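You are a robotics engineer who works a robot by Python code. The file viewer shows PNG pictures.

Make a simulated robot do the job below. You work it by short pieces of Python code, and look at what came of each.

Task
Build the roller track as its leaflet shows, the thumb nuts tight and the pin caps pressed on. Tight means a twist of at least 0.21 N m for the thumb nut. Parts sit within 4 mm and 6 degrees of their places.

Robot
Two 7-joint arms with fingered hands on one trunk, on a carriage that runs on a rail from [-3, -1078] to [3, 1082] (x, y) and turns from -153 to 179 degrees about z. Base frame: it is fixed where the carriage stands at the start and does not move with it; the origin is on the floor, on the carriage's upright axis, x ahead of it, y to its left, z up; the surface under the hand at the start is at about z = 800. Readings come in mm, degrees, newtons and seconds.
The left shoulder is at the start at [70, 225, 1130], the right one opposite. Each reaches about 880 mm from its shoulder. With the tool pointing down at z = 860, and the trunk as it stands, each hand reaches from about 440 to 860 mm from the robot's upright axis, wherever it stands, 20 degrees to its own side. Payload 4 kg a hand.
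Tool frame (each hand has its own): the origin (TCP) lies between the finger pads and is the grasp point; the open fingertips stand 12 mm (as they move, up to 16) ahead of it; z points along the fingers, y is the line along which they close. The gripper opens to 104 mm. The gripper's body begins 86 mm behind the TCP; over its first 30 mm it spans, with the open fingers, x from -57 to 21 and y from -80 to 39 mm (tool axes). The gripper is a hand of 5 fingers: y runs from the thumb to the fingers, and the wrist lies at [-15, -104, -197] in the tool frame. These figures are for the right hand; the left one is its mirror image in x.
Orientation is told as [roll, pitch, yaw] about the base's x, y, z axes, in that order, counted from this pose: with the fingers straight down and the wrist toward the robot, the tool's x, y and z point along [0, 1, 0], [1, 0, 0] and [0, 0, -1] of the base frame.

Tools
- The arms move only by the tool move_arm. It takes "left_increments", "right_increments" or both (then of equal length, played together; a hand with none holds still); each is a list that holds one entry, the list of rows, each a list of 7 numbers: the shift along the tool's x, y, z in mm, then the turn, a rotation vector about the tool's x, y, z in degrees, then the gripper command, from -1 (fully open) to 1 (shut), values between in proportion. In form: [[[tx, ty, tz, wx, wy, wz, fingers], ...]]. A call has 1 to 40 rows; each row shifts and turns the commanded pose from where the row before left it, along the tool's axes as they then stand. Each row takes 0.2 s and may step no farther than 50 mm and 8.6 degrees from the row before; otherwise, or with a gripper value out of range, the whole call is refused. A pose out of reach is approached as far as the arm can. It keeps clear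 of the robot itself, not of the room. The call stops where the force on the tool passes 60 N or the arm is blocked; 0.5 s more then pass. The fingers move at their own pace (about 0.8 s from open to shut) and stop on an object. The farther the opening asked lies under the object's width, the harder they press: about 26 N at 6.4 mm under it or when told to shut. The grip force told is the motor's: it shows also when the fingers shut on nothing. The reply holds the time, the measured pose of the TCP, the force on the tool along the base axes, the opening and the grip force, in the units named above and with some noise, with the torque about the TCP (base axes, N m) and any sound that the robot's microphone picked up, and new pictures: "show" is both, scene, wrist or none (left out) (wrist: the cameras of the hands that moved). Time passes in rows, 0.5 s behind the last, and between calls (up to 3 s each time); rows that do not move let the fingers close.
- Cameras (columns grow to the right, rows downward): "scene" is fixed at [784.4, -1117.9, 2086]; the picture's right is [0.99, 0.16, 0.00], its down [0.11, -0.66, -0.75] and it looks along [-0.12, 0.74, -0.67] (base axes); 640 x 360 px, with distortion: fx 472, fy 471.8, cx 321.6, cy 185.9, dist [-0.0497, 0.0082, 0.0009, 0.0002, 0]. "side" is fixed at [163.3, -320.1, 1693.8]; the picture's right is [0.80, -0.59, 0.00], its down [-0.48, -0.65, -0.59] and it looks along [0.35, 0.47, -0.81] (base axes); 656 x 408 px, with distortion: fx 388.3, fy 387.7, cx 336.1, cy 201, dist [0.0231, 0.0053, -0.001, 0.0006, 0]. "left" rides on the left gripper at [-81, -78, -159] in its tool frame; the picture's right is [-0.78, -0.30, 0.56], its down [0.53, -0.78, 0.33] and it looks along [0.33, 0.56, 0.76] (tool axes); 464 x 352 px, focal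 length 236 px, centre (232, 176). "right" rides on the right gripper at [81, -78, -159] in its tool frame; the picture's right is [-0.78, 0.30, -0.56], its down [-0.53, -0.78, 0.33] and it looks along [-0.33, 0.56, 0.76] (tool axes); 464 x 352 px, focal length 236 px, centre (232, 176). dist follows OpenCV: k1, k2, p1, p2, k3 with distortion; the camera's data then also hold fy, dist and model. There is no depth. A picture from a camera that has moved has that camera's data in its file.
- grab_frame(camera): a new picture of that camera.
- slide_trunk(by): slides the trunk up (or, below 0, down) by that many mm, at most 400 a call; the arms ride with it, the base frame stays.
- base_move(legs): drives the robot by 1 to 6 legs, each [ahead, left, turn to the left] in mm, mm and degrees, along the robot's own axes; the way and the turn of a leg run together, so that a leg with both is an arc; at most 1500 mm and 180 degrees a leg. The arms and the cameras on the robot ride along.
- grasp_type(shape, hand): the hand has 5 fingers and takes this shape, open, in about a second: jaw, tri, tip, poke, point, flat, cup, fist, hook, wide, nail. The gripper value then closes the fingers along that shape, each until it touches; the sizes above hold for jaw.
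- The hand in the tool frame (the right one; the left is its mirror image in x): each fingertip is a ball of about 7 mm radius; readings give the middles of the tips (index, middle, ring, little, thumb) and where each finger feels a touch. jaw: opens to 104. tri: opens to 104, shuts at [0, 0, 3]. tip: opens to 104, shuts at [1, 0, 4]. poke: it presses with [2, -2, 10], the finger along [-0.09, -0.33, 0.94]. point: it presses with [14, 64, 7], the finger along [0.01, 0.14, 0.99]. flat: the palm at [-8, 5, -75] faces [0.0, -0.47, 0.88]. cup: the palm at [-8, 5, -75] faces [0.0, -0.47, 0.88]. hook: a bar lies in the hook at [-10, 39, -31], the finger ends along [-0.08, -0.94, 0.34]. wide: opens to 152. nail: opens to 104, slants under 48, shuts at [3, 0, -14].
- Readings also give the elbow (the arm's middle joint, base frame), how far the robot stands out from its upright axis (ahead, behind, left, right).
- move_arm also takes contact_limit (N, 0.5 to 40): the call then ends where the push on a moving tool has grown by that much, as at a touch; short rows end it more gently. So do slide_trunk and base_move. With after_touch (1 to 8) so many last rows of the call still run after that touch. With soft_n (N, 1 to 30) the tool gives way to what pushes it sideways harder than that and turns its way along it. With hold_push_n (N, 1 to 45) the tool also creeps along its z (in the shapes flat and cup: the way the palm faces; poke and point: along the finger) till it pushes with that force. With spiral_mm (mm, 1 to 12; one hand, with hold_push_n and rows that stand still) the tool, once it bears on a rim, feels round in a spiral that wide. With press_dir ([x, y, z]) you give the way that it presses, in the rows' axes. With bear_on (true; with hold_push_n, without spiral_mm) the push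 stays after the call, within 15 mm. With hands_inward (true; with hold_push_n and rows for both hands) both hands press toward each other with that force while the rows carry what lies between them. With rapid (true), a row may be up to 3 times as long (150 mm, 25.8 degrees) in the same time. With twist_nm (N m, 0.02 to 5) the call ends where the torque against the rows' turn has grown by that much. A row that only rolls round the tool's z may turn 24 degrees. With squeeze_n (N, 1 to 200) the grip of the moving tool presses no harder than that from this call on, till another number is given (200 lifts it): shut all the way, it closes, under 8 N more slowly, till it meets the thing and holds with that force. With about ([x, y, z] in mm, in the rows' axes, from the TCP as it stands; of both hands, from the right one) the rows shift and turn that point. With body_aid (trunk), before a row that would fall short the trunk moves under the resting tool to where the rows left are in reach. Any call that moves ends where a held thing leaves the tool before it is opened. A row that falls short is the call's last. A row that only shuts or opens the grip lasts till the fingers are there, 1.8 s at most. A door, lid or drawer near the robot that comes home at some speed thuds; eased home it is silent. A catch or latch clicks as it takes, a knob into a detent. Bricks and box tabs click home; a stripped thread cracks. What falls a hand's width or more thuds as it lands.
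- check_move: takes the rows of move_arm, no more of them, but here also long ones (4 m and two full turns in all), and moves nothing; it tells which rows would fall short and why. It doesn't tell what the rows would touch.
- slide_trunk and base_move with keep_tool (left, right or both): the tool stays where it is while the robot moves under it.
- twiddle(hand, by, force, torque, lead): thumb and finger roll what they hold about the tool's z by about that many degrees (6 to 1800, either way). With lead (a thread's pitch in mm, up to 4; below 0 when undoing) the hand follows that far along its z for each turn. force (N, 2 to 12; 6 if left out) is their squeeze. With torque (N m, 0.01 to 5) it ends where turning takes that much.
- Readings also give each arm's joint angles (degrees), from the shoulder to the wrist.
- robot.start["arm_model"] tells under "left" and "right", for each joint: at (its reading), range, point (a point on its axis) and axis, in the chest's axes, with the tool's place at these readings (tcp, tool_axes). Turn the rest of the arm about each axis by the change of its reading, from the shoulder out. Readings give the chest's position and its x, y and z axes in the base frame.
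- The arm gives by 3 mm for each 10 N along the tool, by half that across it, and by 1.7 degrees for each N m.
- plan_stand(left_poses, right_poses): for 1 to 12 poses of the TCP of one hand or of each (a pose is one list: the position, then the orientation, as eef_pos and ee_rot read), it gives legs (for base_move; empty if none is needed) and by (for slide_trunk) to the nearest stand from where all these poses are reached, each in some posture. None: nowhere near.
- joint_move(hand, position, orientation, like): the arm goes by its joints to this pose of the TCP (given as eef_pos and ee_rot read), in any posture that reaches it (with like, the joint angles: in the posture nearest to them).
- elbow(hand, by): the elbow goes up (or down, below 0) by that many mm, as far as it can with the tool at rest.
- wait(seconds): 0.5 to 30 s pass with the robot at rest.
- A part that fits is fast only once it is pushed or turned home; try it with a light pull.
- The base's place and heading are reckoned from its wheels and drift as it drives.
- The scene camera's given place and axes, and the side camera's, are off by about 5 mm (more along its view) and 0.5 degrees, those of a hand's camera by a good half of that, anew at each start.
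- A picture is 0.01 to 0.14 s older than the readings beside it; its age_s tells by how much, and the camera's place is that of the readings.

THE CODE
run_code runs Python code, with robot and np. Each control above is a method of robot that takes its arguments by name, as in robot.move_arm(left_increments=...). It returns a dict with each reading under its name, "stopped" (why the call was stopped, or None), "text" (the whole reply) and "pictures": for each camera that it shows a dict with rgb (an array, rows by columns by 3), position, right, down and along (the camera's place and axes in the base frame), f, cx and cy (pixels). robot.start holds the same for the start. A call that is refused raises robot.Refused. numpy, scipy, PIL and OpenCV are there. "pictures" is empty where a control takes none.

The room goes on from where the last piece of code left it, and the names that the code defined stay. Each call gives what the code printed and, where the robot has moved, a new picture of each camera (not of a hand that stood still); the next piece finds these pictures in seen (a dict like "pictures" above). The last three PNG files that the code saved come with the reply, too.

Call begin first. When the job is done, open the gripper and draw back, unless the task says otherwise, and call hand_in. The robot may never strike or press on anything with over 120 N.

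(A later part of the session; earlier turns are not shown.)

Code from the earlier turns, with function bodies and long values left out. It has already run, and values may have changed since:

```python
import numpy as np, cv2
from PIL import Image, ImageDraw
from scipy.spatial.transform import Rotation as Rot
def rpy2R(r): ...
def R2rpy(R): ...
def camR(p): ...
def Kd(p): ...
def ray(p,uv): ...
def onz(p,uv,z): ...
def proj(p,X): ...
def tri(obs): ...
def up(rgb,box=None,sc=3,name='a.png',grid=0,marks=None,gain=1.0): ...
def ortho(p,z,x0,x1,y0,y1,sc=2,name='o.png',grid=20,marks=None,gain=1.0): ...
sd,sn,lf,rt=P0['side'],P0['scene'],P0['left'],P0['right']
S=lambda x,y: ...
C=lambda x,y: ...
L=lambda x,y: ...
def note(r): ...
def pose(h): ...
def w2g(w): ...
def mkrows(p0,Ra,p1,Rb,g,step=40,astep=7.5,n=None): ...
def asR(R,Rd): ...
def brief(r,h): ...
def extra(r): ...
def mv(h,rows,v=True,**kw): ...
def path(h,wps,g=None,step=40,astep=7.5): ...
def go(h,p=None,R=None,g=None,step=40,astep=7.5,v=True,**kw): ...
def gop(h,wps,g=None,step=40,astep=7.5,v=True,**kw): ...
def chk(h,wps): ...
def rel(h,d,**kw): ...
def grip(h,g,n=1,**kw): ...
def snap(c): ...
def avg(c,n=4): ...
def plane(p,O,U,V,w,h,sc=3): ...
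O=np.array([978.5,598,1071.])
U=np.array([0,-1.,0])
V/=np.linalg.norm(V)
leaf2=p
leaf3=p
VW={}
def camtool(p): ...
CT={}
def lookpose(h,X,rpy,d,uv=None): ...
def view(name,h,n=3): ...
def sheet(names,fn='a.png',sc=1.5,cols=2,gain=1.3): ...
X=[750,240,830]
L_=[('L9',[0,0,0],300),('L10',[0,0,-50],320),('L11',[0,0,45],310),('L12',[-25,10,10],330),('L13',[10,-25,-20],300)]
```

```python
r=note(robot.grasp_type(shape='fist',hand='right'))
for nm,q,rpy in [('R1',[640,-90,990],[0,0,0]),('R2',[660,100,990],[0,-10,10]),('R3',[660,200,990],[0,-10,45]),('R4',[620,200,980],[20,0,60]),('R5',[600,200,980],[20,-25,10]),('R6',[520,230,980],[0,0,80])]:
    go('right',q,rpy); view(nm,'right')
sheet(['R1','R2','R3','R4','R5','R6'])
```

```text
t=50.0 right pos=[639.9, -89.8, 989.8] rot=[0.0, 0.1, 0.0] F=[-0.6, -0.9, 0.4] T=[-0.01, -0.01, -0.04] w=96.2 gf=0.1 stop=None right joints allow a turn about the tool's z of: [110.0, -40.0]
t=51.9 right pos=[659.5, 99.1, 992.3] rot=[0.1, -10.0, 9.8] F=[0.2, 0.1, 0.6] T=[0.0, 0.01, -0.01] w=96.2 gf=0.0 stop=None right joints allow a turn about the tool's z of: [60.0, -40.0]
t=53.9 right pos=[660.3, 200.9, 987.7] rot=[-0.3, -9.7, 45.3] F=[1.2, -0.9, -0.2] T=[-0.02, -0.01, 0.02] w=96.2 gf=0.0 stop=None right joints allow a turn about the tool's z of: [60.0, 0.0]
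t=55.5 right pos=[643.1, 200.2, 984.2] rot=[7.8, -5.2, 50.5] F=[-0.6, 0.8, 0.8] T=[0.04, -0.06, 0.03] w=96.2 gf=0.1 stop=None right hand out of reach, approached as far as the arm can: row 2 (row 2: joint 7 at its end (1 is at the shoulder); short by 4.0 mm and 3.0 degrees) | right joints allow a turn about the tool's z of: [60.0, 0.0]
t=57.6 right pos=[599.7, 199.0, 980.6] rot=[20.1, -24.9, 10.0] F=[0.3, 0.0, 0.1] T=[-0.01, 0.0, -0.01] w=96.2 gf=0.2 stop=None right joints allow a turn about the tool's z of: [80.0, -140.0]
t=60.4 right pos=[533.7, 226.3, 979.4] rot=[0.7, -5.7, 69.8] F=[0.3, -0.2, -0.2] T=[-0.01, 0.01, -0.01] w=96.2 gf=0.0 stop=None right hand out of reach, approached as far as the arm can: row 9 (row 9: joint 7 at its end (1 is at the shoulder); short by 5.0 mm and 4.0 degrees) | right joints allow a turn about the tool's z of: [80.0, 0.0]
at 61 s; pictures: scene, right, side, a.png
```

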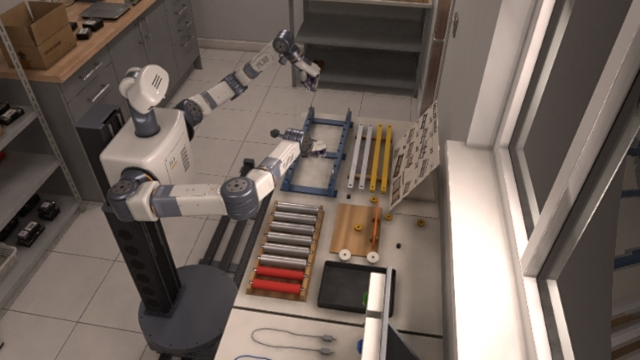

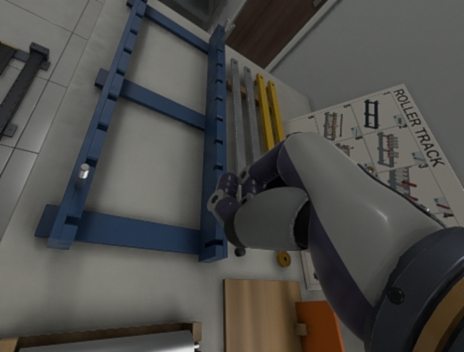

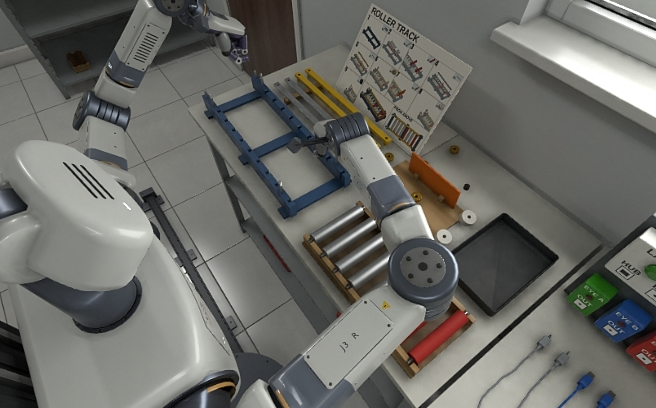

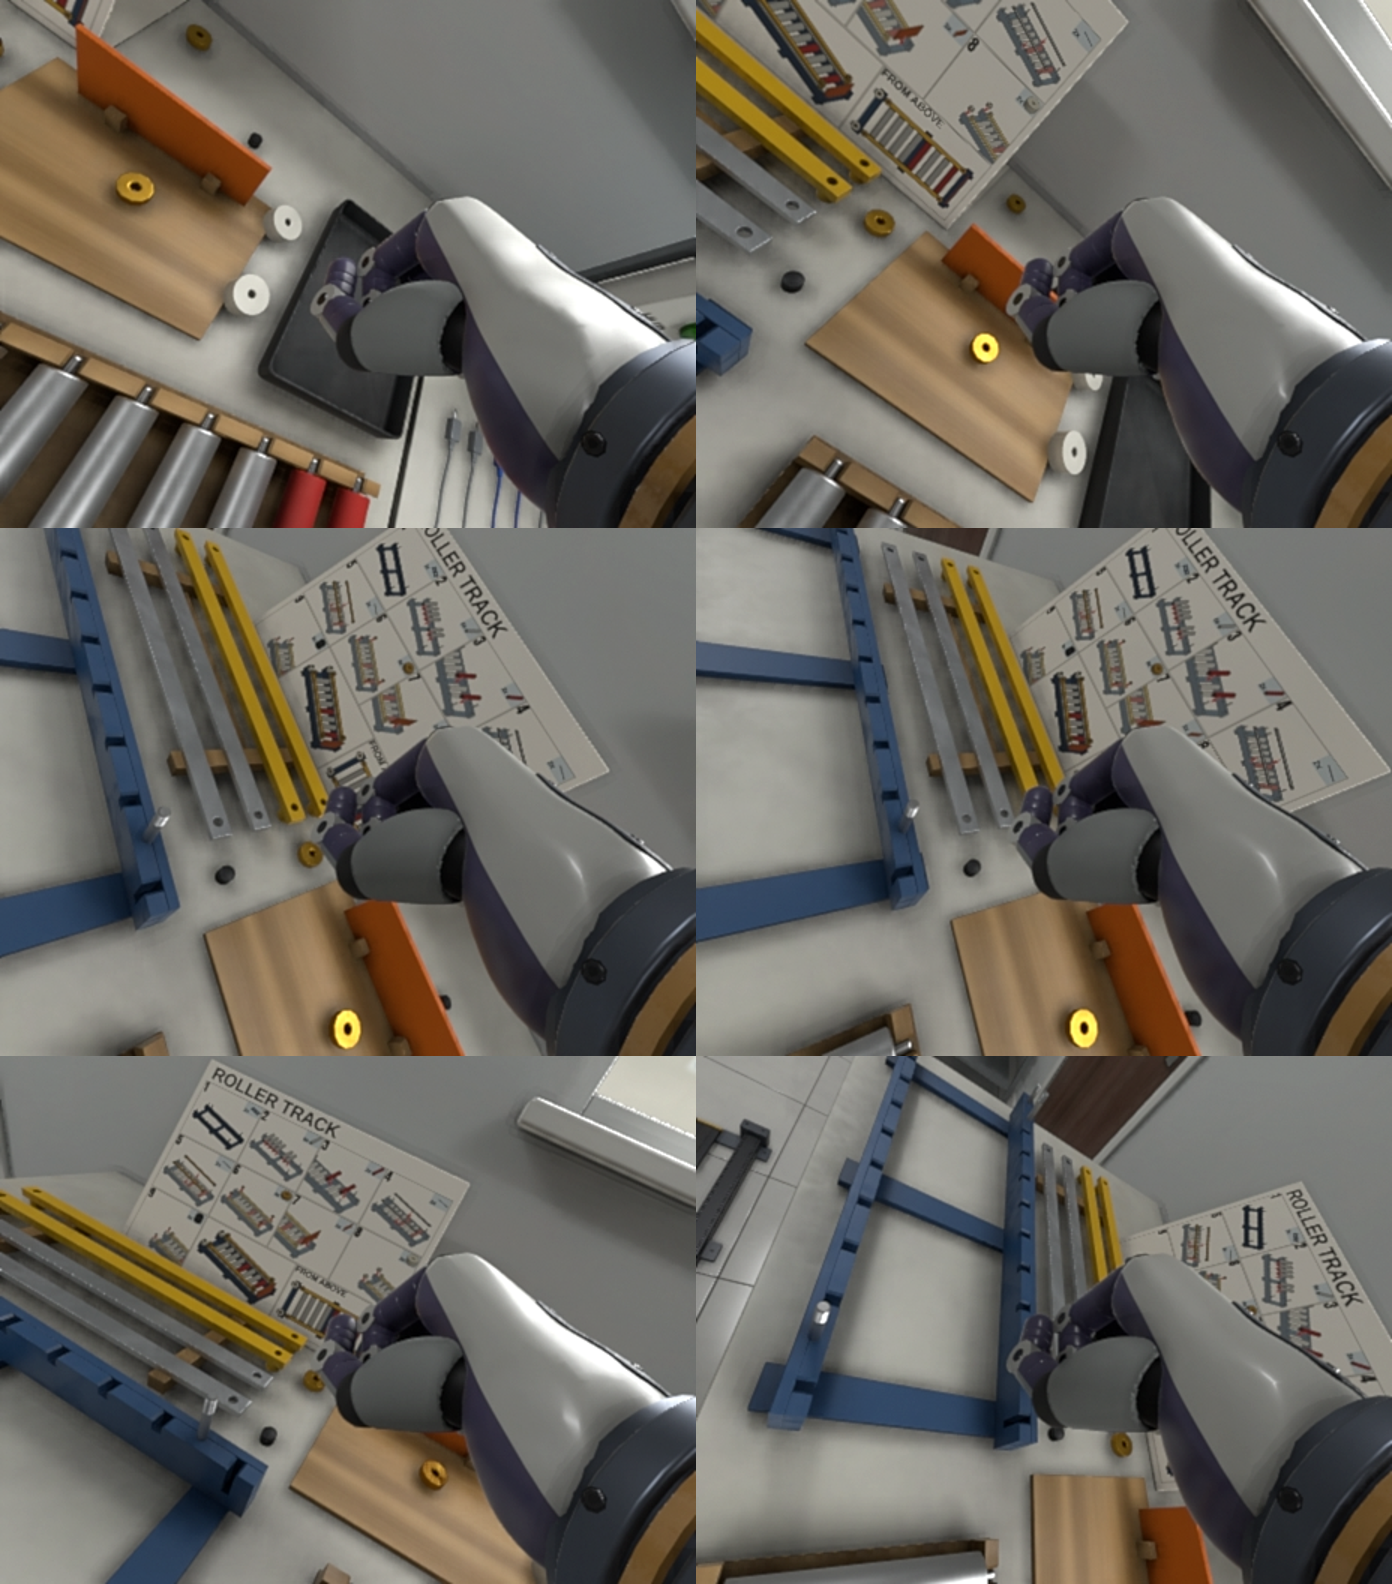

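```python
from scipy.optimize import least_squares
VW['S0']=dict(sd,hand='side'); 
for nm,pp in (('Lf2',leaf2),('Lf3',leaf3)): VW[nm]=dict(pp,hand='left')
CAL={k:np.zeros(6) for k in('left','right','side','scene')}
def cor(p,cal=None,h=None):
    c=(CAL[h or p['hand']] if cal is None else cal); M=camR(p); q=dict(p)
    q['position']=np.array(p['position'])+M.T@c[:3]
    M2=Rot.from_rotvec(c[3:6],degrees=True).as_matrix()@M
    q['right'],q['down'],q['along']=M2
    return q
def handmask(h):
    m=np.ones((352,464),np.uint8)
    poly=np.array([(0,222),(90,160),(140,126),(175,128),(215,160),(250,168),(262,205),(245,240),(225,262),(150,265),(105,352),(0,352)])
    if h=='right': poly[:,0]=463-poly[:,0]
    cv2.fillPoly(m,[poly],0); return m
SC=2
def rect(nm):
    p=cor(VW[nm]); g=plane(p,O,U,V,420,300,SC)
    m=handmask(p['hand']) if p['hand'] in('left','right') else np.ones(p['rgb'].shape[:2],np.uint8)
    m[:2]=0;m[-2:]=0;m[:,:2]=0;m[:,-2:]=0
    q=dict(p);q['rgb']=m*255
    return cv2.cvtColor(g,cv2.COLOR_RGB2GRAY).astype(np.float32), plane(q,O,U,V,420,300,SC)>200
names=['L1','L6','L9','L10','L11','L12','L13','L14','Lf2','Lf3','R2','R3','R4','R5','R6','S0']
def match(names,ref='R5',srch=9):
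    RC={n:rect(n) for n in names}; obs=[]; hw=16*SC; sr=srch*SC
    pts=[(a,b) for a in range(30,400,24) for b in range(24,268,24)]
    for j,(a,b) in enumerate(pts):
        x,y=a*SC,b*SC
        ok=[n for n in names if y-hw-sr>=-99 and RC[n][1][max(0,y-hw-4):y+hw+4,max(0,x-hw-4):x+hw+4].all()]
        if len(ok)<3: continue
        dist=lambda n:np.linalg.norm(VW[n]['position']-(O+a*U+b*V))/VW[n]['f']/abs(np.cross(U,V)@(VW[n]['position']-(O+a*U+b*V)))*np.linalg.norm(VW[n]['position']-(O+a*U+b*V))
        rn=min(ok,key=dist); T=cv2.GaussianBlur(RC[rn][0],(0,0),1.5)[y-hw:y+hw,x-hw:x+hw]
        gx=cv2.Sobel(T,-1,1,0);gy=cv2.Sobel(T,-1,0,1); ev=np.linalg.eigvalsh([[np.mean(gx*gx),np.mean(gx*gy)],[np.mean(gx*gy),np.mean(gy*gy)]])
        if ev[0]<60: continue
        for n in ok:
            I=cv2.copyMakeBorder(cv2.GaussianBlur(RC[n][0],(0,0),1.5),sr,sr,sr,sr,cv2.BORDER_REPLICATE)[y-hw:y+hw+2*sr,x-hw:x+hw+2*sr]
            c=cv2.matchTemplate(I,T,cv2.TM_CCOEFF_NORMED); iy,ix=np.unravel_index(c.argmax(),c.shape)
            if c.max()<0.8 or min(ix,iy)==0 or max(ix,iy)==2*sr: continue
            dx=.5*(c[iy,ix-1]-c[iy,ix+1])/(c[iy,ix-1]-2*c[iy,ix]+c[iy,ix+1]); dy=.5*(c[iy-1,ix]-c[iy+1,ix])/(c[iy-1,ix]-2*c[iy,ix]+c[iy+1,ix])
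            obs.append((j,n,proj(cor(VW[n]),O+(a+(ix+dx-sr)/SC)*U+(b+(iy+dy-sr)/SC)*V)))
    return obs
def BA(obs,pp=True):
    from collections import defaultdict
    cnt=defaultdict(int)
    for j,n,uv in obs: cnt[j]+=1
    obs=[o for o in obs if cnt[o[0]]>=3]
    ids=sorted({o[0] for o in obs},key=str); ix={j:i for i,j in enumerate(ids)}
    J=np.array([ix[o[0]] for o in obs]); N=np.array([o[1] for o in obs]); UV=np.array([o[2] for o in obs])
    hs=['left','right','side']; nn=sorted(set(N))
    nrm=np.zeros((len(obs),3))
    for n in nn:
        K,d=Kd(VW[n]); k=N==n; nrm[k,:2]=cv2.undistortPoints(UV[k][None],K,d)[:,0] if cv2.undistortPoints(UV[k][None],K,d).shape[1]==1 else cv2.undistortPoints(UV[k][None],K,d)[0]
    nrm[:,2]=1
    def f(x,full=False):
        Os=np.zeros((len(obs),3));Ds=np.zeros((len(obs),3));Ms=np.zeros((len(obs),3,3));fs=np.zeros(len(obs))
        for n in nn:
            i=hs.index(VW[n]['hand']); q=cor(VW[n],x[6*i:6*i+6]); k=N==n; M=camR(q)
            Os[k]=q['position'];Ds[k]=nrm[k]@M;Ms[k]=M;fs[k]=q['f']
        Ds/=np.linalg.norm(Ds,axis=1)[:,None]
        W=(np.eye(3)-Ds[:,:,None]*Ds[:,None,:])/((np.linalg.norm(Os-[850,350,900],axis=1)/fs)**2)[:,None,None]
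        A=np.zeros((len(ids),3,3));b=np.zeros((len(ids),3)); np.add.at(A,J,W);np.add.at(b,J,np.einsum('nij,nj->ni',W,Os))
        X=np.linalg.solve(A,b[...,None])[...,0]; c=np.einsum('nij,nj->ni',Ms,X[J]-Os)
        e=(c[:,:2]/c[:,2:]-nrm[:,:2])*fs[:,None]
        if full: return e,X
        return np.r_[e.ravel(),0.3*x/np.tile([4,4,4,.4,.4,.4],3)]
    x0=np.concatenate([CAL[h] for h in hs]); e,_=f(x0,True); print('before',np.sqrt((e**2).mean()))
    sol=least_squares(f,x0,loss='soft_l1',f_scale=0.4); e,X=f(sol.x,True); print('after',np.sqrt((e**2).mean()),len(obs))
    sdv=np.sqrt(np.diag(np.linalg.inv(sol.jac.T@sol.jac)))*0.3
    for i,h in enumerate(hs): CAL[h]=sol.x[6*i:6*i+6]; print(h,np.round(CAL[h],2).tolist(),np.round(sdv[6*i:6*i+6],2).tolist())
    for n in nn: k=N==n; print(n,k.sum(),np.round(e[k].mean(0),2).tolist(),np.round(e[k].std(0),2).tolist())
    return dict(zip(ids,X))
ob=match(names); XX=BA(ob)
```

```text
before 0.7893342994037348
after 0.3155108754985564 1246
left [0.24, 3.07, 5.34, -0.41, 0.35, 0.04] [0.17, 0.16, 0.11, 0.02, 0.02, 0.01]
right [-1.04, 1.61, -2.58, -0.34, -0.09, 0.52] [0.34, 0.32, 0.17, 0.04, 0.03, 0.02]
side [-0.94, 1.11, 7.9, -0.21, -0.16, 0.16] [2.18, 1.94, 1.43, 0.09, 0.1, 0.06]
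L1 94 [-0.16, -0.16] [0.16, 0.19]
L10 39 [0.25, -0.59] [0.27, 0.4]
L11 33 [-0.24, -0.24] [0.76, 0.43]
L12 78 [0.09, 0.02] [0.11, 0.13]
L13 47 [0.01, 0.77] [0.1, 0.14]
L14 71 [0.23, 0.57] [0.1, 0.18]
L6 87 [-0.05, -0.13] [0.14, 0.14]
L9 81 [0.04, -0.51] [0.12, 0.14]
Lf2 71 [-0.1, -0.01] [0.22, 0.22]
Lf3 72 [-0.05, 0.18] [0.11, 0.14]
R2 49 [0.29, 0.06] [0.19, 0.18]
R3 94 [-0.23, 0.19] [0.09, 0.21]
R4 95 [0.08, 0.23] [0.16, 0.26]
R5 138 [-0.07, -0.25] [0.17, 0.17]
R6 42 [0.53, -0.42] [0.08, 0.17]
S0 155 [0.0, -0.01] [0.15, 0.12]
at 61 s; pictures: none, as the robot has not moved
```

```python
def fitplane(XX):
    global O,U,V
    A=np.array([v for k,v in XX.items() if isinstance(k,int)]); c=A.mean(0); n=np.linalg.svd(A-c)[2][2]
    print('plane n',np.round(n,4).tolist(),'rms',((A-c)@n).std())
    O=O-((O-c)@n)*n; U=U-(U@n)*n; U/=np.linalg.norm(U); V=V-(V@n)*n-(V@U)*U; V/=np.linalg.norm(V)
fitplane(XX); ob=match(names,srch=5); XX=BA(ob); fitplane(XX)
for n in names[:-1]:
    if 'tcp' in VW[n]:
        c,M=camtool(VW[n]); print(n,c,np.round(Rot.from_matrix(M@CT[VW[n]['hand']][1].T).as_rotvec(degrees=True),2).tolist())
```

```text
plane n [0.8693, -0.0036, -0.4943] rms 0.9610922862005593
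before 0.3010925416900556
after 0.30017538857033954 1258
left [0.29, 2.86, 5.26, -0.39, 0.38, 0.02] [0.17, 0.16, 0.11, 0.02, 0.02, 0.01]
right [-0.68, 1.63, -2.66, -0.35, -0.06, 0.51] [0.36, 0.32, 0.18, 0.04, 0.04, 0.02]
side [-1.53, 0.91, 7.48, -0.21, -0.18, 0.13] [2.21, 1.95, 1.42, 0.09, 0.1, 0.06]
L1 89 [-0.19, -0.19] [0.14, 0.17]
L10 38 [0.3, -0.57] [0.24, 0.43]
L11 63 [-0.13, -0.05] [0.41, 0.37]
L12 75 [0.06, -0.0] [0.16, 0.11]
L13 49 [-0.01, 0.74] [0.1, 0.13]
L14 73 [0.24, 0.58] [0.09, 0.18]
L6 83 [-0.07, -0.16] [0.1, 0.14]
L9 86 [0.03, -0.48] [0.12, 0.14]
Lf2 69 [-0.06, -0.03] [0.25, 0.24]
Lf3 75 [-0.07, 0.17] [0.12, 0.17]
R2 51 [0.25, 0.07] [0.16, 0.16]
R3 97 [-0.21, 0.17] [0.1, 0.15]
R4 96 [0.11, 0.21] [0.18, 0.21]
R5 130 [-0.07, -0.25] [0.15, 0.1]
R6 34 [0.62, -0.46] [0.09, 0.16]
S0 150 [0.01, -0.01] [0.1, 0.07]
plane n [0.8693, -0.0034, -0.4943] rms 0.5239665752564423
L1 [ -81.   -78.2 -159.6] [0.21, 0.26, -0.21]
L6 [ -80.7  -79.3 -159.3] [0.15, 0.22, -0.16]
L9 [ -81.   -79.9 -158.7] [0.12, 0.15, -0.12]
L10 [ -81.4  -78.4 -158.9] [0.14, 0.15, -0.11]
L11 [ -79.4  -78.4 -160.4] [0.07, 0.09, -0.08]
L12 [ -81.2  -79.1 -160.5] [-0.01, 0.2, -0.06]
L13 [ -81.9  -78.3 -160.4] [-0.07, 0.19, -0.08]
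L14 [ -79.   -78.4 -159.8] [-0.11, 0.25, -0.1]
R2 [  81.8  -77.5 -158.2] [-0.04, 0.1, -0.04]
R3 [  81.7  -77.4 -159.5] [-0.01, -0.1, 0.04]
R4 [  82.3  -78.9 -159.7] [-0.01, -0.11, -0.1]
R5 [  80.8  -78.7 -159.4] [-0.06, 0.04, -0.08]
R6 [  81.3  -79.3 -158.3] [-0.02, -0.09, -0.07]
at 61 s; pictures: none, as the robot has not moved
```

```python
import copy
VWo=dict(VW); CALo=copy.deepcopy(CAL)
def fromtcp(p):
    q=dict(p); Rt=rpy2R(p['rot']); c,M=CT[p['hand']]
    q['position']=p['tcp']+Rt@c; q['right'],q['down'],q['along']=M@Rt.T; return q
ob2=[o for o in ob if o[1] not in('Lf2','Lf3')]
print('camera-reported'); BA(ob2)
for n in VW:
    if 'tcp' in VW[n]: VW[n]=fromtcp(VW[n])
print('tcp-derived'); BA(ob2)
CALt=copy.deepcopy(CAL)
VW.update(VWo); CAL.update(CALo)
```

```text
camera-reported
before 0.3023082624934115
after 0.29479136726404065 1114
left [-0.13, 2.13, 4.53, -0.24, 0.36, 0.13] [0.22, 0.19, 0.19, 0.02, 0.03, 0.02]
right [0.47, 1.12, -3.41, -0.34, 0.09, 0.64] [0.4, 0.36, 0.2, 0.04, 0.04, 0.02]
side [-0.6, -1.05, 2.99, -0.08, -0.1, 0.19] [2.21, 1.98, 1.47, 0.09, 0.1, 0.07]
L1 89 [-0.16, -0.11] [0.2, 0.16]
L10 38 [0.24, -0.5] [0.28, 0.43]
L11 63 [-0.12, 0.02] [0.36, 0.32]
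L12 75 [-0.02, 0.02] [0.17, 0.1]
L13 49 [-0.15, 0.8] [0.1, 0.18]
L14 73 [0.22, 0.41] [0.09, 0.22]
L6 83 [0.02, -0.24] [0.12, 0.12]
L9 86 [0.03, -0.31] [0.14, 0.15]
R2 51 [0.41, 0.08] [0.19, 0.17]
R3 97 [-0.21, 0.12] [0.11, 0.13]
R4 96 [0.1, 0.23] [0.15, 0.19]
R5 130 [-0.1, -0.24] [0.14, 0.09]
R6 34 [0.68, -0.43] [0.08, 0.13]
S0 150 [0.0, -0.01] [0.11, 0.08]
tcp-derived
before 0.3960594239276128
after 0.25436511241264204 1114
left [5.22, -0.75, 5.6, -0.16, 0.86, -0.0] [0.24, 0.18, 0.17, 0.02, 0.03, 0.02]
right [-1.28, 4.42, -2.83, -0.54, -0.25, 0.22] [0.3, 0.37, 0.2, 0.04, 0.03, 0.02]
side [5.34, 0.6, -3.0, -0.05, 0.07, -0.03] [2.51, 2.0, 1.48, 0.09, 0.11, 0.07]
L1 89 [-0.27, -0.14] [0.24, 0.14]
L10 38 [-0.06, 0.12] [0.29, 0.18]
L11 63 [0.02, 0.28] [0.13, 0.31]
L12 75 [-0.23, -0.36] [0.17, 0.14]
L13 49 [0.12, -0.12] [0.13, 0.1]
L14 73 [-0.39, -0.02] [0.09, 0.07]
L6 83 [0.22, 0.01] [0.12, 0.15]
L9 86 [0.48, 0.25] [0.12, 0.14]
R2 51 [-0.09, 0.21] [0.09, 0.17]
R3 97 [-0.22, 0.1] [0.11, 0.13]
R4 96 [0.19, 0.12] [0.15, 0.21]
R5 130 [0.06, -0.28] [0.13, 0.12]
R6 34 [0.07, -0.06] [0.09, 0.14]
S0 150 [0.01, -0.0] [0.12, 0.11]
at 61 s; pictures: none, as the robot has not moved
```

```python
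for h in('left','right'):
    ns=[n for n in VW if 'tcp' in VW[n] and VW[n]['hand']==h]
    cs=[camtool(VW[n]) for n in ns]; c0=np.mean([c for c,M in cs],0); M0=Rot.from_matrix([M for c,M in cs]).mean().as_matrix()
    print(h,c0,np.round(M0,3).tolist())
    for n in ns:
        p=VW[n]; Rt=rpy2R(p['rot']); Rc=camR(p).T@M0
        dr=Rot.from_matrix(Rc@Rt.T).as_rotvec(degrees=True); tc=p['position']-Rc@c0
        print(n,p['tcp'],p['rot'],'dTCP',tc-p['tcp'],'dR',np.round(dr,2).tolist(),'tool',np.round(Rt.T@dr,2).tolist(),'dcam',p['position']-(p['tcp']+Rt@c0))
print(open('pics/032_left.json').read())
```

```text
left [ -80.7  -78.6 -159.6] [[-0.776, -0.296, 0.557], [0.535, -0.777, 0.333], [0.334, 0.556, 0.761]]
L1 [519.2 421.4 999.6] [-0.2 -0.1 -0.2] dTCP [0.1 0.3 0.1] dR [0.21, 0.09, 0.02] tool [0.09, 0.21, -0.02] dcam [ 0.4 -0.3 -0.1]
L2 [518.7 677.2 999.6] [ 0.2 -0.2  0.2] dTCP [ 0.5 -0.2 -0.2] dR [-0.18, 0.0, -0.01] tool [0.0, -0.18, 0.01] dcam [0.5 0.4 0. ]
L3 [436.5 765.8 966.1] [0.  0.1 0.2] dTCP [-0.6  1.1  1.3] dR [0.07, 0.11, -0.07] tool [0.11, 0.07, 0.07] dcam [-0.4  1.   1.3]
L4 [412.3 763.7 960.1] [-15.   10.   19.8] dTCP [ 0.5 -1.2 -1.3] dR [-0.1, 0.03, 0.04] tool [0.05, -0.09, -0.04] dcam [ 0.6 -0.9 -1.2]
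L5 [466.1 748.8 961.3] [ -7.4   2.5 -12. ] dTCP [-1.2 -0.2  0.1] dR [-0.08, 0.04, 0.05] tool [0.01, -0.09, -0.05] dcam [-1.  -0.   0.2]
L6 [430.8 365.3 966.7] [-0.2 -0.3 -0.2] dTCP [-0.8  0.4 -0.2] dR [0.13, 0.05, 0.01] tool [0.06, 0.13, -0.01] dcam [-0.7 -0.  -0.3]
L7 [402.5 344.9 959.4] [-14.6   9.9  30.1] dTCP [ 0.9 -0.2  0. ] dR [-0.05, -0.02, 0.09] tool [-0.01, -0.07, -0.08] dcam [ 0.9 -0.1  0.1]
L8 [540.6 381.3 965.9] [ -0.3  -0.1 -60.1] dTCP [ 0.3 -1.1 -0.5] dR [-0.09, 0.02, -0.06] tool [-0.07, -0.06, 0.06] dcam [ 0.4 -0.8 -0.5]
L10 [698.1 349.  955.4] [  0.2  -0.2 -45. ] dTCP [-0.4 -0.3 -0.8] dR [0.07, 0.02, 0.03] tool [0.06, 0.04, -0.03] dcam [-0.3 -0.6 -0.8]
L9 [682.4 324.7 949.9] [-0.1  0.1  0. ] dTCP [-1.4 -0.1 -0.9] dR [0.05, 0.06, 0.01] tool [0.06, 0.05, -0.01] dcam [-1.3 -0.3 -0.9]
L11 [636.7 245.5 953.4] [ 0.4  0.  45.2] dTCP [-0.8  0.9  0.6] dR [-0.05, -0.0, -0.0] tool [0.03, -0.04, 0.0] dcam [-0.8  1.   0.7]
L12 [658.8 360.4 954.1] [-25.2   9.8   9.7] dTCP [-0.   0.   1.1] dR [0.02, -0.08, 0.04] tool [-0.09, 0.0, -0.0] dcam [-0.3 -0.1  1. ]
L13 [689.8 337.9 956. ] [ 10.  -25.2 -19.7] dTCP [-0.1 -1.4  0.9] dR [-0.02, -0.12, -0.06] tool [-0.12, -0.0, 0.05] dcam [-0.4 -1.2  0.6]
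L14 [639.5 228.2 958.6] [-0.1 -9.7 -0.2] dTCP [0.7 1.7 0.5] dR [0.05, -0.18, -0.06] tool [-0.18, 0.04, 0.07] dcam [0.2 1.7 0.1]
right [  81.3  -78.4 -159. ] [[-0.776, 0.296, -0.557], [-0.535, -0.776, 0.333], [-0.333, 0.557, 0.761]]
R0 [ 610.  -133.9 1068.4] [0. 0. 0.] dTCP [ 0.2 -1.3  0.3] dR [-0.01, 0.03, 0.04] tool [0.03, -0.01, -0.04] dcam [ 0.2 -1.4  0.4]
R1 [639.7 -90.1 990.1] [0. 0. 0.] dTCP [-0.7 -0.4 -0.3] dR [-0.02, 0.11, -0.09] tool [0.11, -0.02, 0.09] dcam [-0.2 -0.2 -0.2]
R2 [659.5  98.9 992. ] [  0.2 -10.    9.8] dTCP [ 0.8  1.1 -0.9] dR [0.09, 0.05, 0.09] tool [0.04, 0.11, -0.07] dcam [ 0.9  0.7 -0.7]
R3 [660.4 200.7 987.7] [-0.2 -9.8 45.2] dTCP [0.5 0.8 0.8] dR [-0.07, -0.09, 0.02] tool [-0.02, -0.11, -0.04] dcam [0.3 0.9 0.6]
R4 [643.4 200.1 983.9] [ 7.8 -5.2 50.5] dTCP [-0.8  0.1  0.8] dR [0.03, -0.06, -0.07] tool [-0.07, -0.03, 0.06] dcam [-1.1  0.1  0.7]
R5 [599.9 198.9 980.2] [ 19.9 -24.8  10.1] dTCP [-0.2 -0.3  0.1] dR [0.08, -0.02, 0.05] tool [-0.02, 0.09, -0.03] dcam [-0.3 -0.6  0. ]
R6 [533.9 226.3 979.3] [ 0.7 -5.7 69.8] dTCP [-0.2 -0.7 -0.7] dR [0.05, -0.04, -0.03] tool [-0.06, -0.03, 0.03] dcam [-0.3 -0.8 -0.8]
{"position": [440.3, 596.0, 1158.7], "right": [-0.2916, -0.7768, -0.5582], "down": [-0.7772, 0.5327, -0.335], "along": [0.5576, 0.3362, -0.759], "f": 235.5, "cx": 232.0, "cy": 176.0, "age_s": 0.036}
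at 61 s; pictures: none, as the robot has not moved
```

```python
CT['left']=(np.array([-80.8,-78.5,-159.4]),camR(dict(right=[-0.776,-0.296,0.557],down=[0.535,-0.777,0.333],along=[0.333,0.5565,0.761])))
CT['right']=(np.array([80.8,-78.5,-159.4]),camR(dict(right=[-0.776,0.296,-0.557],down=[-0.535,-0.777,0.333],along=[-0.333,0.5565,0.761])))
def blend(p,w=0.5):
    if 'tcp' not in p: return p
    a=fromtcp(p); q=dict(p); q['position']=(1-w)*np.array(p['position'])+w*a['position']
    q['right'],q['down'],q['along']=camR({k:(1-w)*np.array(p[k])+w*a[k] for k in('right','down','along')}); return q
import io,contextlib
for w in (0.25,0.5,0.75,1.0):
    for n in VWo: VW[n]=blend(VWo[n],w)
    f=io.StringIO()
    with contextlib.redirect_stdout(f): BA(ob2)
    print(w,'\n'.join(f.getvalue().split('\n')[1:5]))
VW.update(VWo)
```

```text
0.25 after 0.235115311850617 1114
left [1.27, 1.2, 4.77, -0.22, 0.48, 0.1] [0.21, 0.18, 0.17, 0.02, 0.02, 0.02]
right [0.23, 2.31, -3.1, -0.42, -0.01, 0.53] [0.36, 0.35, 0.18, 0.04, 0.04, 0.02]
side [0.41, -0.18, 1.32, -0.09, -0.08, 0.12] [2.2, 1.94, 1.42, 0.09, 0.1, 0.06]
0.5 after 0.20339779620611995 1114
left [2.55, 0.38, 5.02, -0.2, 0.58, 0.07] [0.2, 0.17, 0.16, 0.02, 0.02, 0.02]
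right [-0.01, 3.35, -2.83, -0.49, -0.09, 0.44] [0.32, 0.35, 0.18, 0.04, 0.03, 0.02]
side [1.66, 0.35, -0.43, -0.09, -0.05, 0.06] [2.25, 1.94, 1.4, 0.09, 0.1, 0.06]
0.75 after 0.21103708870225968 1114
left [3.67, -0.29, 5.36, -0.2, 0.67, 0.07] [0.22, 0.17, 0.16, 0.02, 0.03, 0.02]
right [-0.26, 4.11, -2.6, -0.53, -0.16, 0.35] [0.3, 0.36, 0.19, 0.04, 0.03, 0.02]
side [3.31, 0.54, -1.93, -0.07, -0.0, 0.0] [2.36, 1.97, 1.43, 0.09, 0.1, 0.06]
1.0 after 0.25435989518256746 1114
left [4.64, -0.9, 5.75, -0.19, 0.73, 0.07] [0.24, 0.18, 0.17, 0.02, 0.03, 0.02]
right [-0.5, 4.67, -2.36, -0.55, -0.22, 0.27] [0.3, 0.37, 0.2, 0.04, 0.03, 0.02]
side [5.34, 0.59, -3.0, -0.05, 0.07, -0.03] [2.51, 2.0, 1.48, 0.09, 0.11, 0.07]
at 61 s; pictures: none, as the robot has not moved
```

```python
for n in VWo: VW[n]=blend(VWo[n],0.5)
with contextlib.redirect_stdout(io.StringIO()): BA(ob2)
C_=lambda n: cor(VW[n])
def Q(n,x,y,col,row): return (C_(n),((x-696*col+.5)/1.5-.5,(y-528*row+.5)/1.5-.5))
print('stud far -y',tri([Q('L9',541,443,0,0),Q('L10',1289,267,1,0),Q('L13',625,1457,0,2),Q('L12',1213,938,1,1),Q('L7',497,1141,0,2)]))
print('stud near -y',tri([Q('L6',1229,817,1,1),Q('L7',482,1374,0,2),Q('L8',1294,1236,1,2),Q('R6',823,1309,1,2)]))
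print('far corner',tri([Q('L9',673,424,0,0),Q('L10',1336,210,1,0),Q('L12',1281,943,1,1)]))
print('board corner',tri([Q('L9',637,331,0,0),Q('L10',1262,211,1,0),Q('L12',1251,877,1,1),Q('R2',806,345,1,0)]))
print('grey hole',tri([Q('L9',479,345,0,0),Q('L10',1181,301,1,0),Q('L12',1140,854,1,1),Q('L13',561,1442,0,2),Q('R2',745,233,1,0)]))
print('yellow hole',tri([Q('L9',428,254,0,0),Q('L10',1087,280,1,0),Q('L12',1117,765,1,1),Q('L13',481,1370,0,2),Q('R2',832,181,1,0)]))
```

```text
stud far -y (array([607.6, 275.7, 904.8]), [1.7, 1.5, 0.7, 0.8, 1.1])
stud near -y (array([427.1, 278.4, 902.6]), [1.1, 0.6, 1.3, 0.4])
far corner (array([595.9, 221.5, 859.7]), [0.6, 0.5, 0.6])
board corner (array([646.4, 198.3, 802.2]), [0.4, 0.9, 0.8, 0.4])
grey hole (array([680.1, 290.7, 823.4]), [0.8, 0.6, 0.2, 0.6, 0.3])
yellow hole (array([769. , 291.3, 827.2]), [0.3, 1.7, 1.3, 0.3, 0.5])
at 61 s; pictures: none, as the robot has not moved
```

```python
def osheet(items,fn='a.png',cols=1):
    ims=items; w=max(i.width for i in ims);h=max(i.height for i in ims); rows=-(-len(ims)//cols); S=Image.new('RGB',(w*cols,(h+4)*rows))
    for i,im in enumerate(ims): S.paste(im,((i%cols)*w,(i//cols)*(h+4)))
    S.save(fn)
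osheet([ortho(C_(n),860,585,635,210,500,5,None,10,gain=1.8) for n in('L9','L10','L12','L1','R3')],'a.png')
osheet([ortho(C_(n),860,400,450,210,500,5,None,10,gain=1.8) for n in('L1','L6','L7','L8','R6')],'b.png')
```

```text
at 61 s; pictures: a.png, b.png
```

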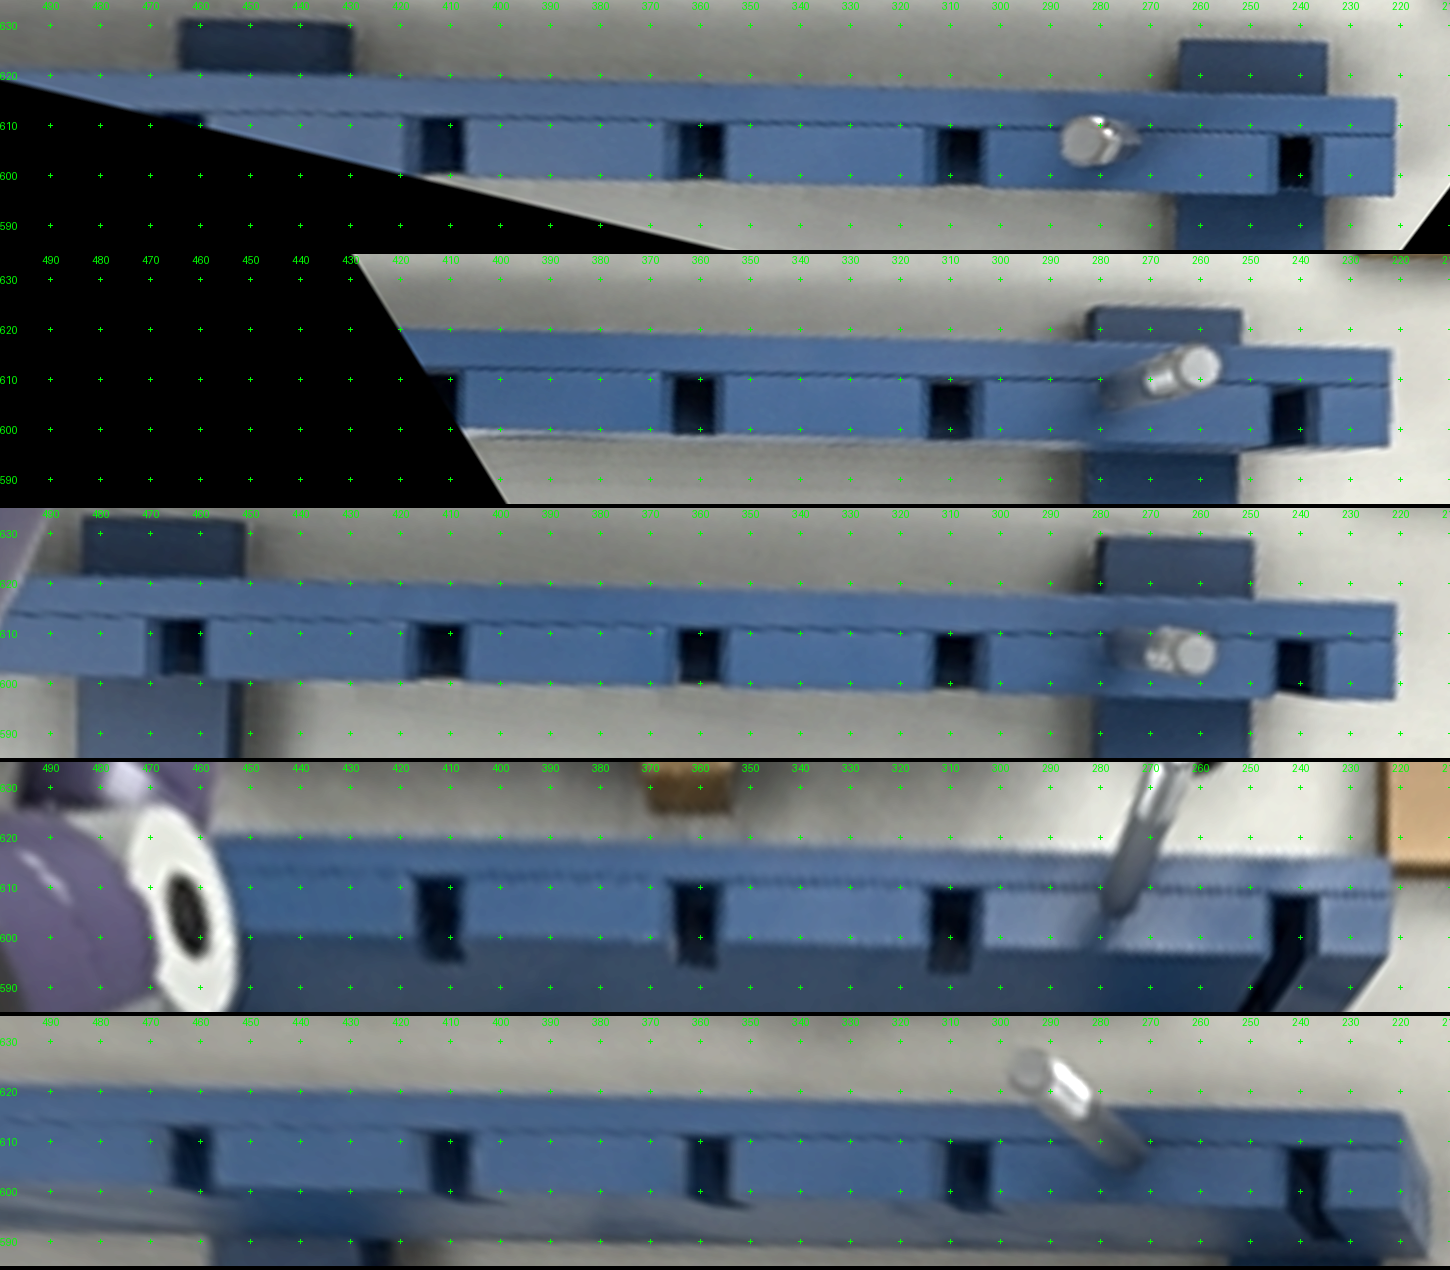

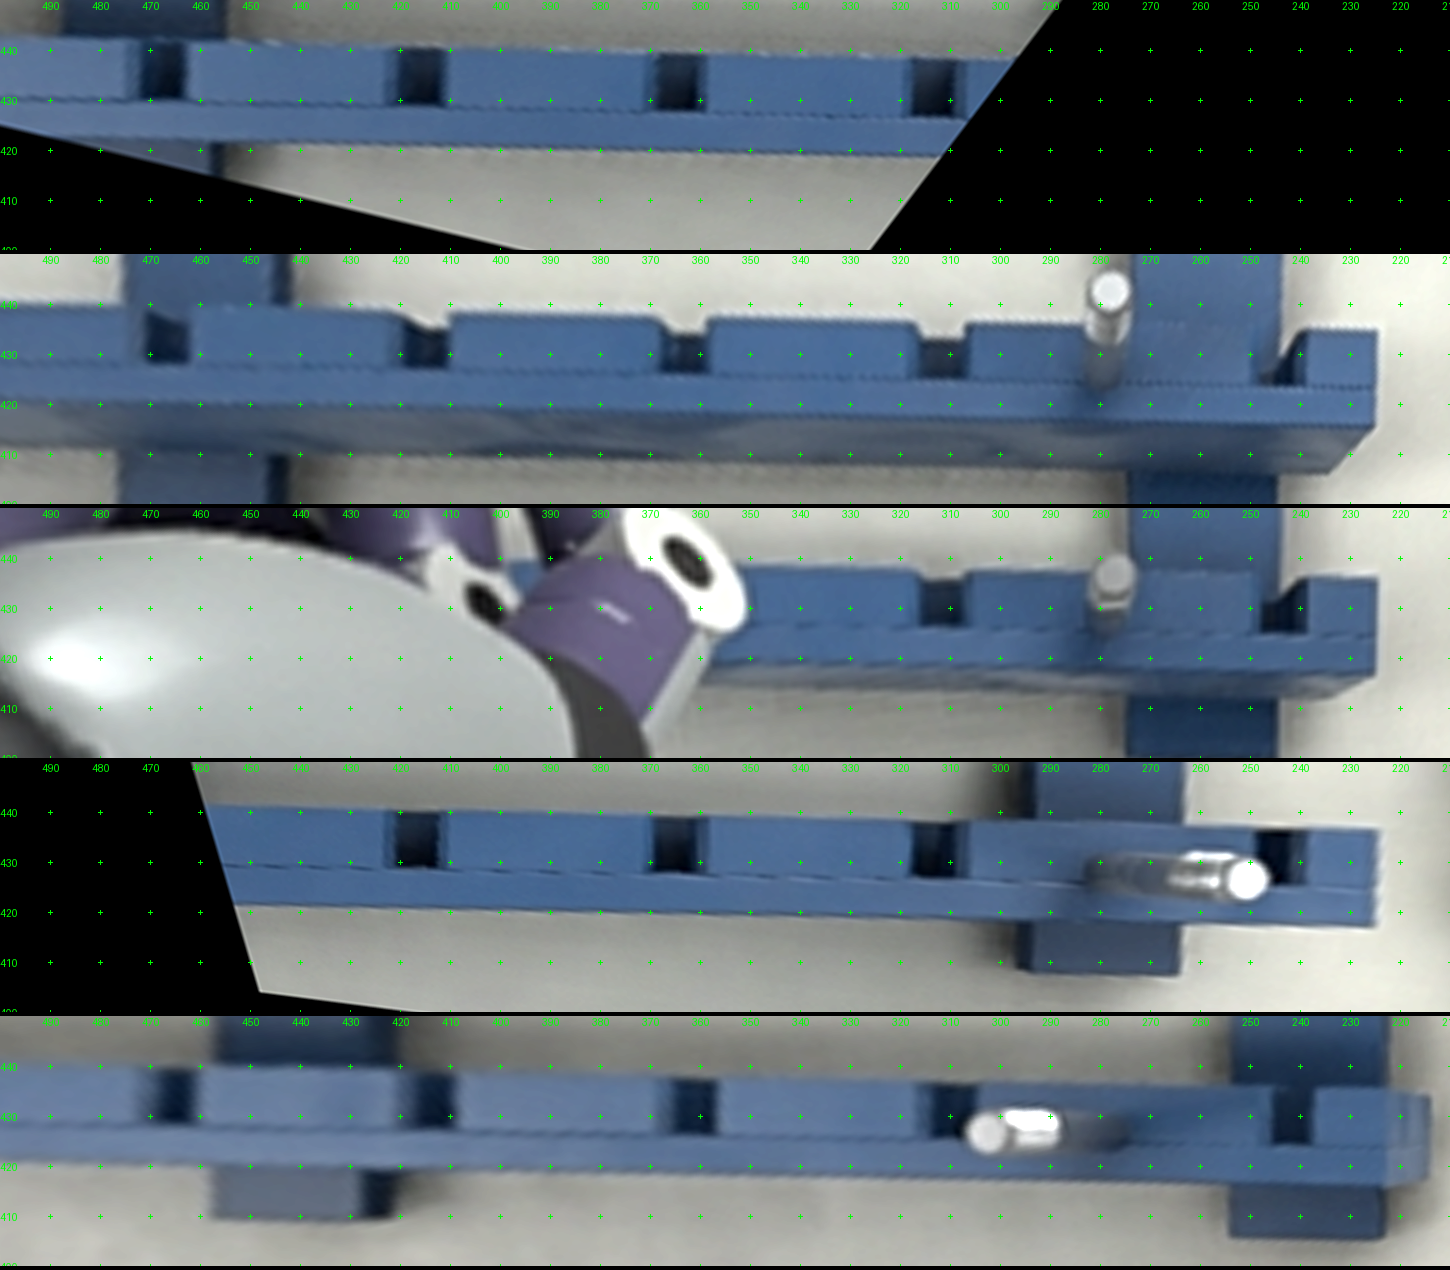

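```python
def circfit(p,X,r,srch=3.0,sign=0,arc=None):
    """centre of a horizontal circle of radius r near X (plane z fixed)"""
    sc=6; h=r+srch+3
    im=np.array(ortho(p,X[2],X[0]-h,X[0]+h,X[1]-h,X[1]+h,sc,None,0)).astype(np.float32)
    im=cv2.GaussianBlur(im,(0,0),2.0); H,W=im.shape[:2]
    th=np.linspace(0,2*np.pi,48,endpoint=False) if arc is None else np.radians(np.linspace(arc[0],arc[1],36))
    ds=np.arange(-srch,srch+.01,.125); DX,DY=np.meshgrid(ds,ds,indexing='ij'); S=np.zeros(DX.shape)
    for t in th:
        v=[]
        for rr in (r-.5,r+.5):
            x=DX+rr*np.cos(t);y=DY+rr*np.sin(t)
            v.append(cv2.remap(im,((h-y)*sc-.5).astype(np.float32),((h-x)*sc-.5).astype(np.float32),cv2.INTER_LINEAR))
        d=v[1]-v[0]
        S+=np.sqrt(np.linalg.norm(d,axis=-1)) if sign==0 else np.sign(sign*d.sum(-1))*np.sqrt(np.abs(d.sum(-1)))
    i,j=np.unravel_index(S.argmax(),S.shape)
    return np.array([X[0]+ds[i],X[1]+ds[j],X[2]]),S.max()/len(th)
def vis(p,X,mg=8):
    c=camR(p)@(np.array(X)-p['position'])
    if c[2]<50: return False
    u,v=proj(p,X); H,W=p['rgb'].shape[:2]
    if not(mg<u<W-mg and mg<v<H-mg): return False
    if p.get('hand') in('left','right') and not handmask(p['hand'])[int(v),int(u)]: return False
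    return True
def tile(p,X,r,h=None,px=130,label='',X2=None,gain=1.5):
    h=h or r*2.2+2; sc=px/(2*h)
    im=ortho(p,X[2],X[0]-h,X[0]+h,X[1]-h,X[1]+h,sc,None,0,gain=gain); dr=ImageDraw.Draw(im)
    c=X if X2 is None else X2; a,b=(X[1]+h-c[1])*sc,(X[0]+h-c[0])*sc
    for t in np.linspace(0,2*np.pi,16,endpoint=False):
        x,y=a+r*sc*np.cos(t),b+r*sc*np.sin(t); dr.ellipse([x-.8,y-.8,x+.8,y+.8],fill=(255,0,255))
    dr.text((2,2),label,fill=(0,255,0)); return im
print('stud far +y',tri([Q('L3',388,136,0,0),Q('L4',1128,86,1,0),Q('L5',336,712,0,1)]))
print('stud near +y',tri([Q('L3',481,304,0,0),Q('L4',1150,301,1,0),Q('L5',467,877,0,1),(C_('L2'),(289,335))]))
print('pin far',tri([Q('L3',351,175,0,0),Q('L4',1073,112,1,0),Q('L5',304,752,0,1)]))
print('pin near',tri([Q('L3',424,346,0,0),Q('L5',413,923,0,1),(C_('L2'),(256.3,345.5))]))
for nm,a in dict(y1=[Q('L3',351,100,0,0),Q('L4',1102,14,1,0),(C_('L2'),(222.6,123))],y2=[Q('L3',363,117,0,0),Q('L4',1105,41,1,0),(C_('L2'),(228.3,137.3))],g1=[Q('L3',376,137,0,0),Q('L4',1108,71,1,0),(C_('L2'),(235.6,154.6))],g2=[Q('L4',1111,101,1,0),Q('L5',331,727,0,1),(C_('L2'),(243,171.6))],
   n1=[Q('L9',481,216,0,0),Q('L10',1102,230,1,0),Q('L11',506,736,0,1),Q('R2',879,219,1,0)],n2=[Q('L10',1189,82,1,0),Q('L14',1276,1255,1,2),Q('R1',135,186,0,0),Q('R2',985,348,1,0)],n3=[Q('L10',1078,160,1,0),Q('L12',1227,684,1,1),(C_('S0'),proj(C_('S0'),[835,150,812]))],n4=[Q('L9',476,47,0,0),Q('L14',1117,1191,1,2),Q('R1',198,35,0,0),Q('R2',1016,201,1,0)],
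   w1=[Q('R1',251,294,0,0),Q('R2',1074,452,1,0),Q('L8',1051,1104,1,2)],w2=[Q('R1',288,222,0,0),Q('R2',1093,377,1,0),(C_('R0'),(161.5,141))],c1=[Q('L9',544,320,0,0),Q('L10',1203,252,1,0),Q('R2',791,279,1,0)],c2=[Q('R1',255,138,0,0),Q('L12',1334,632,1,1),Q('L10',1087,72,1,0)]).items(): print(nm,tri(a))
```

```text
stud far +y (array([640. , 705.6, 880.5]), [1.1, 2.2, 1.2])
stud near +y (array([435.8, 708.9, 909. ]), [0.8, 0.4, 0.5, 0.5])
pin far (array([621.4, 754.6, 886.6]), [0.4, 0.8, 1.1])
pin near (array([436.1, 755.6, 893.5]), [1.1, 1.0, 0.3])
y1 (array([824.5, 725.7, 819. ]), [5.0, 4.4, 0.6])
y2 (array([778.8, 724.9, 818.3]), [4.4, 3.8, 1.6])
g1 (array([729.4, 724.3, 818.7]), [4.1, 3.6, 1.2])
g2 (array([682.7, 722.5, 824.7]), [0.6, 0.2, 0.5])
n1 (array([777.9, 237.2, 817.3]), [1.1, 0.2, 1.4, 2.2])
n2 (array([734.3,  72. , 822.2]), [0.3, 1.1, 0.3, 0.8])
n3 (array([842.4, 152.1, 811.8]), [2.7, 3.1, 5.8])
n4 (array([960.8, 141.3, 815.3]), [1.1, 1.9, 1.4, 2.7])
w1 (array([700.9, -66.1, 825.7]), [0.9, 0.6, 0.9])
w2 (array([795.3, -63.1, 827.1]), [1.1, 2.6, 1.6])
c1 (array([677.4, 243.6, 812.7]), [1.1, 0.8, 0.8])
c2 (array([884.7,  19. , 811.5]), [0.7, 0.5, 0.5])
at 61 s; pictures: none, as the robot has not moved
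```

```python
F={'sNm':([427.1,278.4,904],4),'sFm':([607.3,275.5,904],4),'sNp':([435.3,709,904],4),'sFp':([615.3,706,904],4),'pN':([436.1,755.6,891],3),'pF':([616.1,752.6,891],3),
'g2m':([680.1,290.7,823.4],4.7),'g1m':([724.5,290.7,823.4],4.7),'y2m':([769,291.3,829],4.7),'y1m':([813,291.3,829],4.7),
'g2p':([682.7,722.5,823.4],4.7),'g1p':([727,722.5,823.4],4.7),'y2p':([770,722.5,829],4.7),'y1p':([814,722.5,829],4.7),
'n1':([777.9,237.2,816],15),'n2':([734.3,72,820],15),'n3':([842,152,816],15),'n4':([960.8,141.3,816],15),'w1':([700.9,-66.1,826],20),'w2':([795.3,-63.1,826],20)}
F={k:(np.array(a,float),r) for k,(a,r) in F.items()}
HV=[n for n in VW if 'tcp' in VW[n]]
def fsheet(keys,fn,views=None,obsd=None,px=110):
    rows=[]
    for k in keys:
        X,r=F[k]; ts=[tile(C_(n),X,r,px=px,label=k+' '+n,X2=None if obsd is None else obsd.get((k,n))) for n in (views or HV) if vis(C_(n),X) and np.linalg.norm(VW[n]['position']-X)<480 and (obsd is None or (k,n) in obsd)]
        rows.append(ts[:13])
    S=Image.new('RGB',(px*max(len(t) for t in rows),px*len(rows)))
    for i,ts in enumerate(rows):
        for j,t in enumerate(ts): S.paste(t,(j*px,i*px))
    S.save(fn)
ks=list(F); fsheet(ks[:10],'a.png'); fsheet(ks[10:],'b.png')
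```

```text
at 61 s; pictures: a.png, b.png
```

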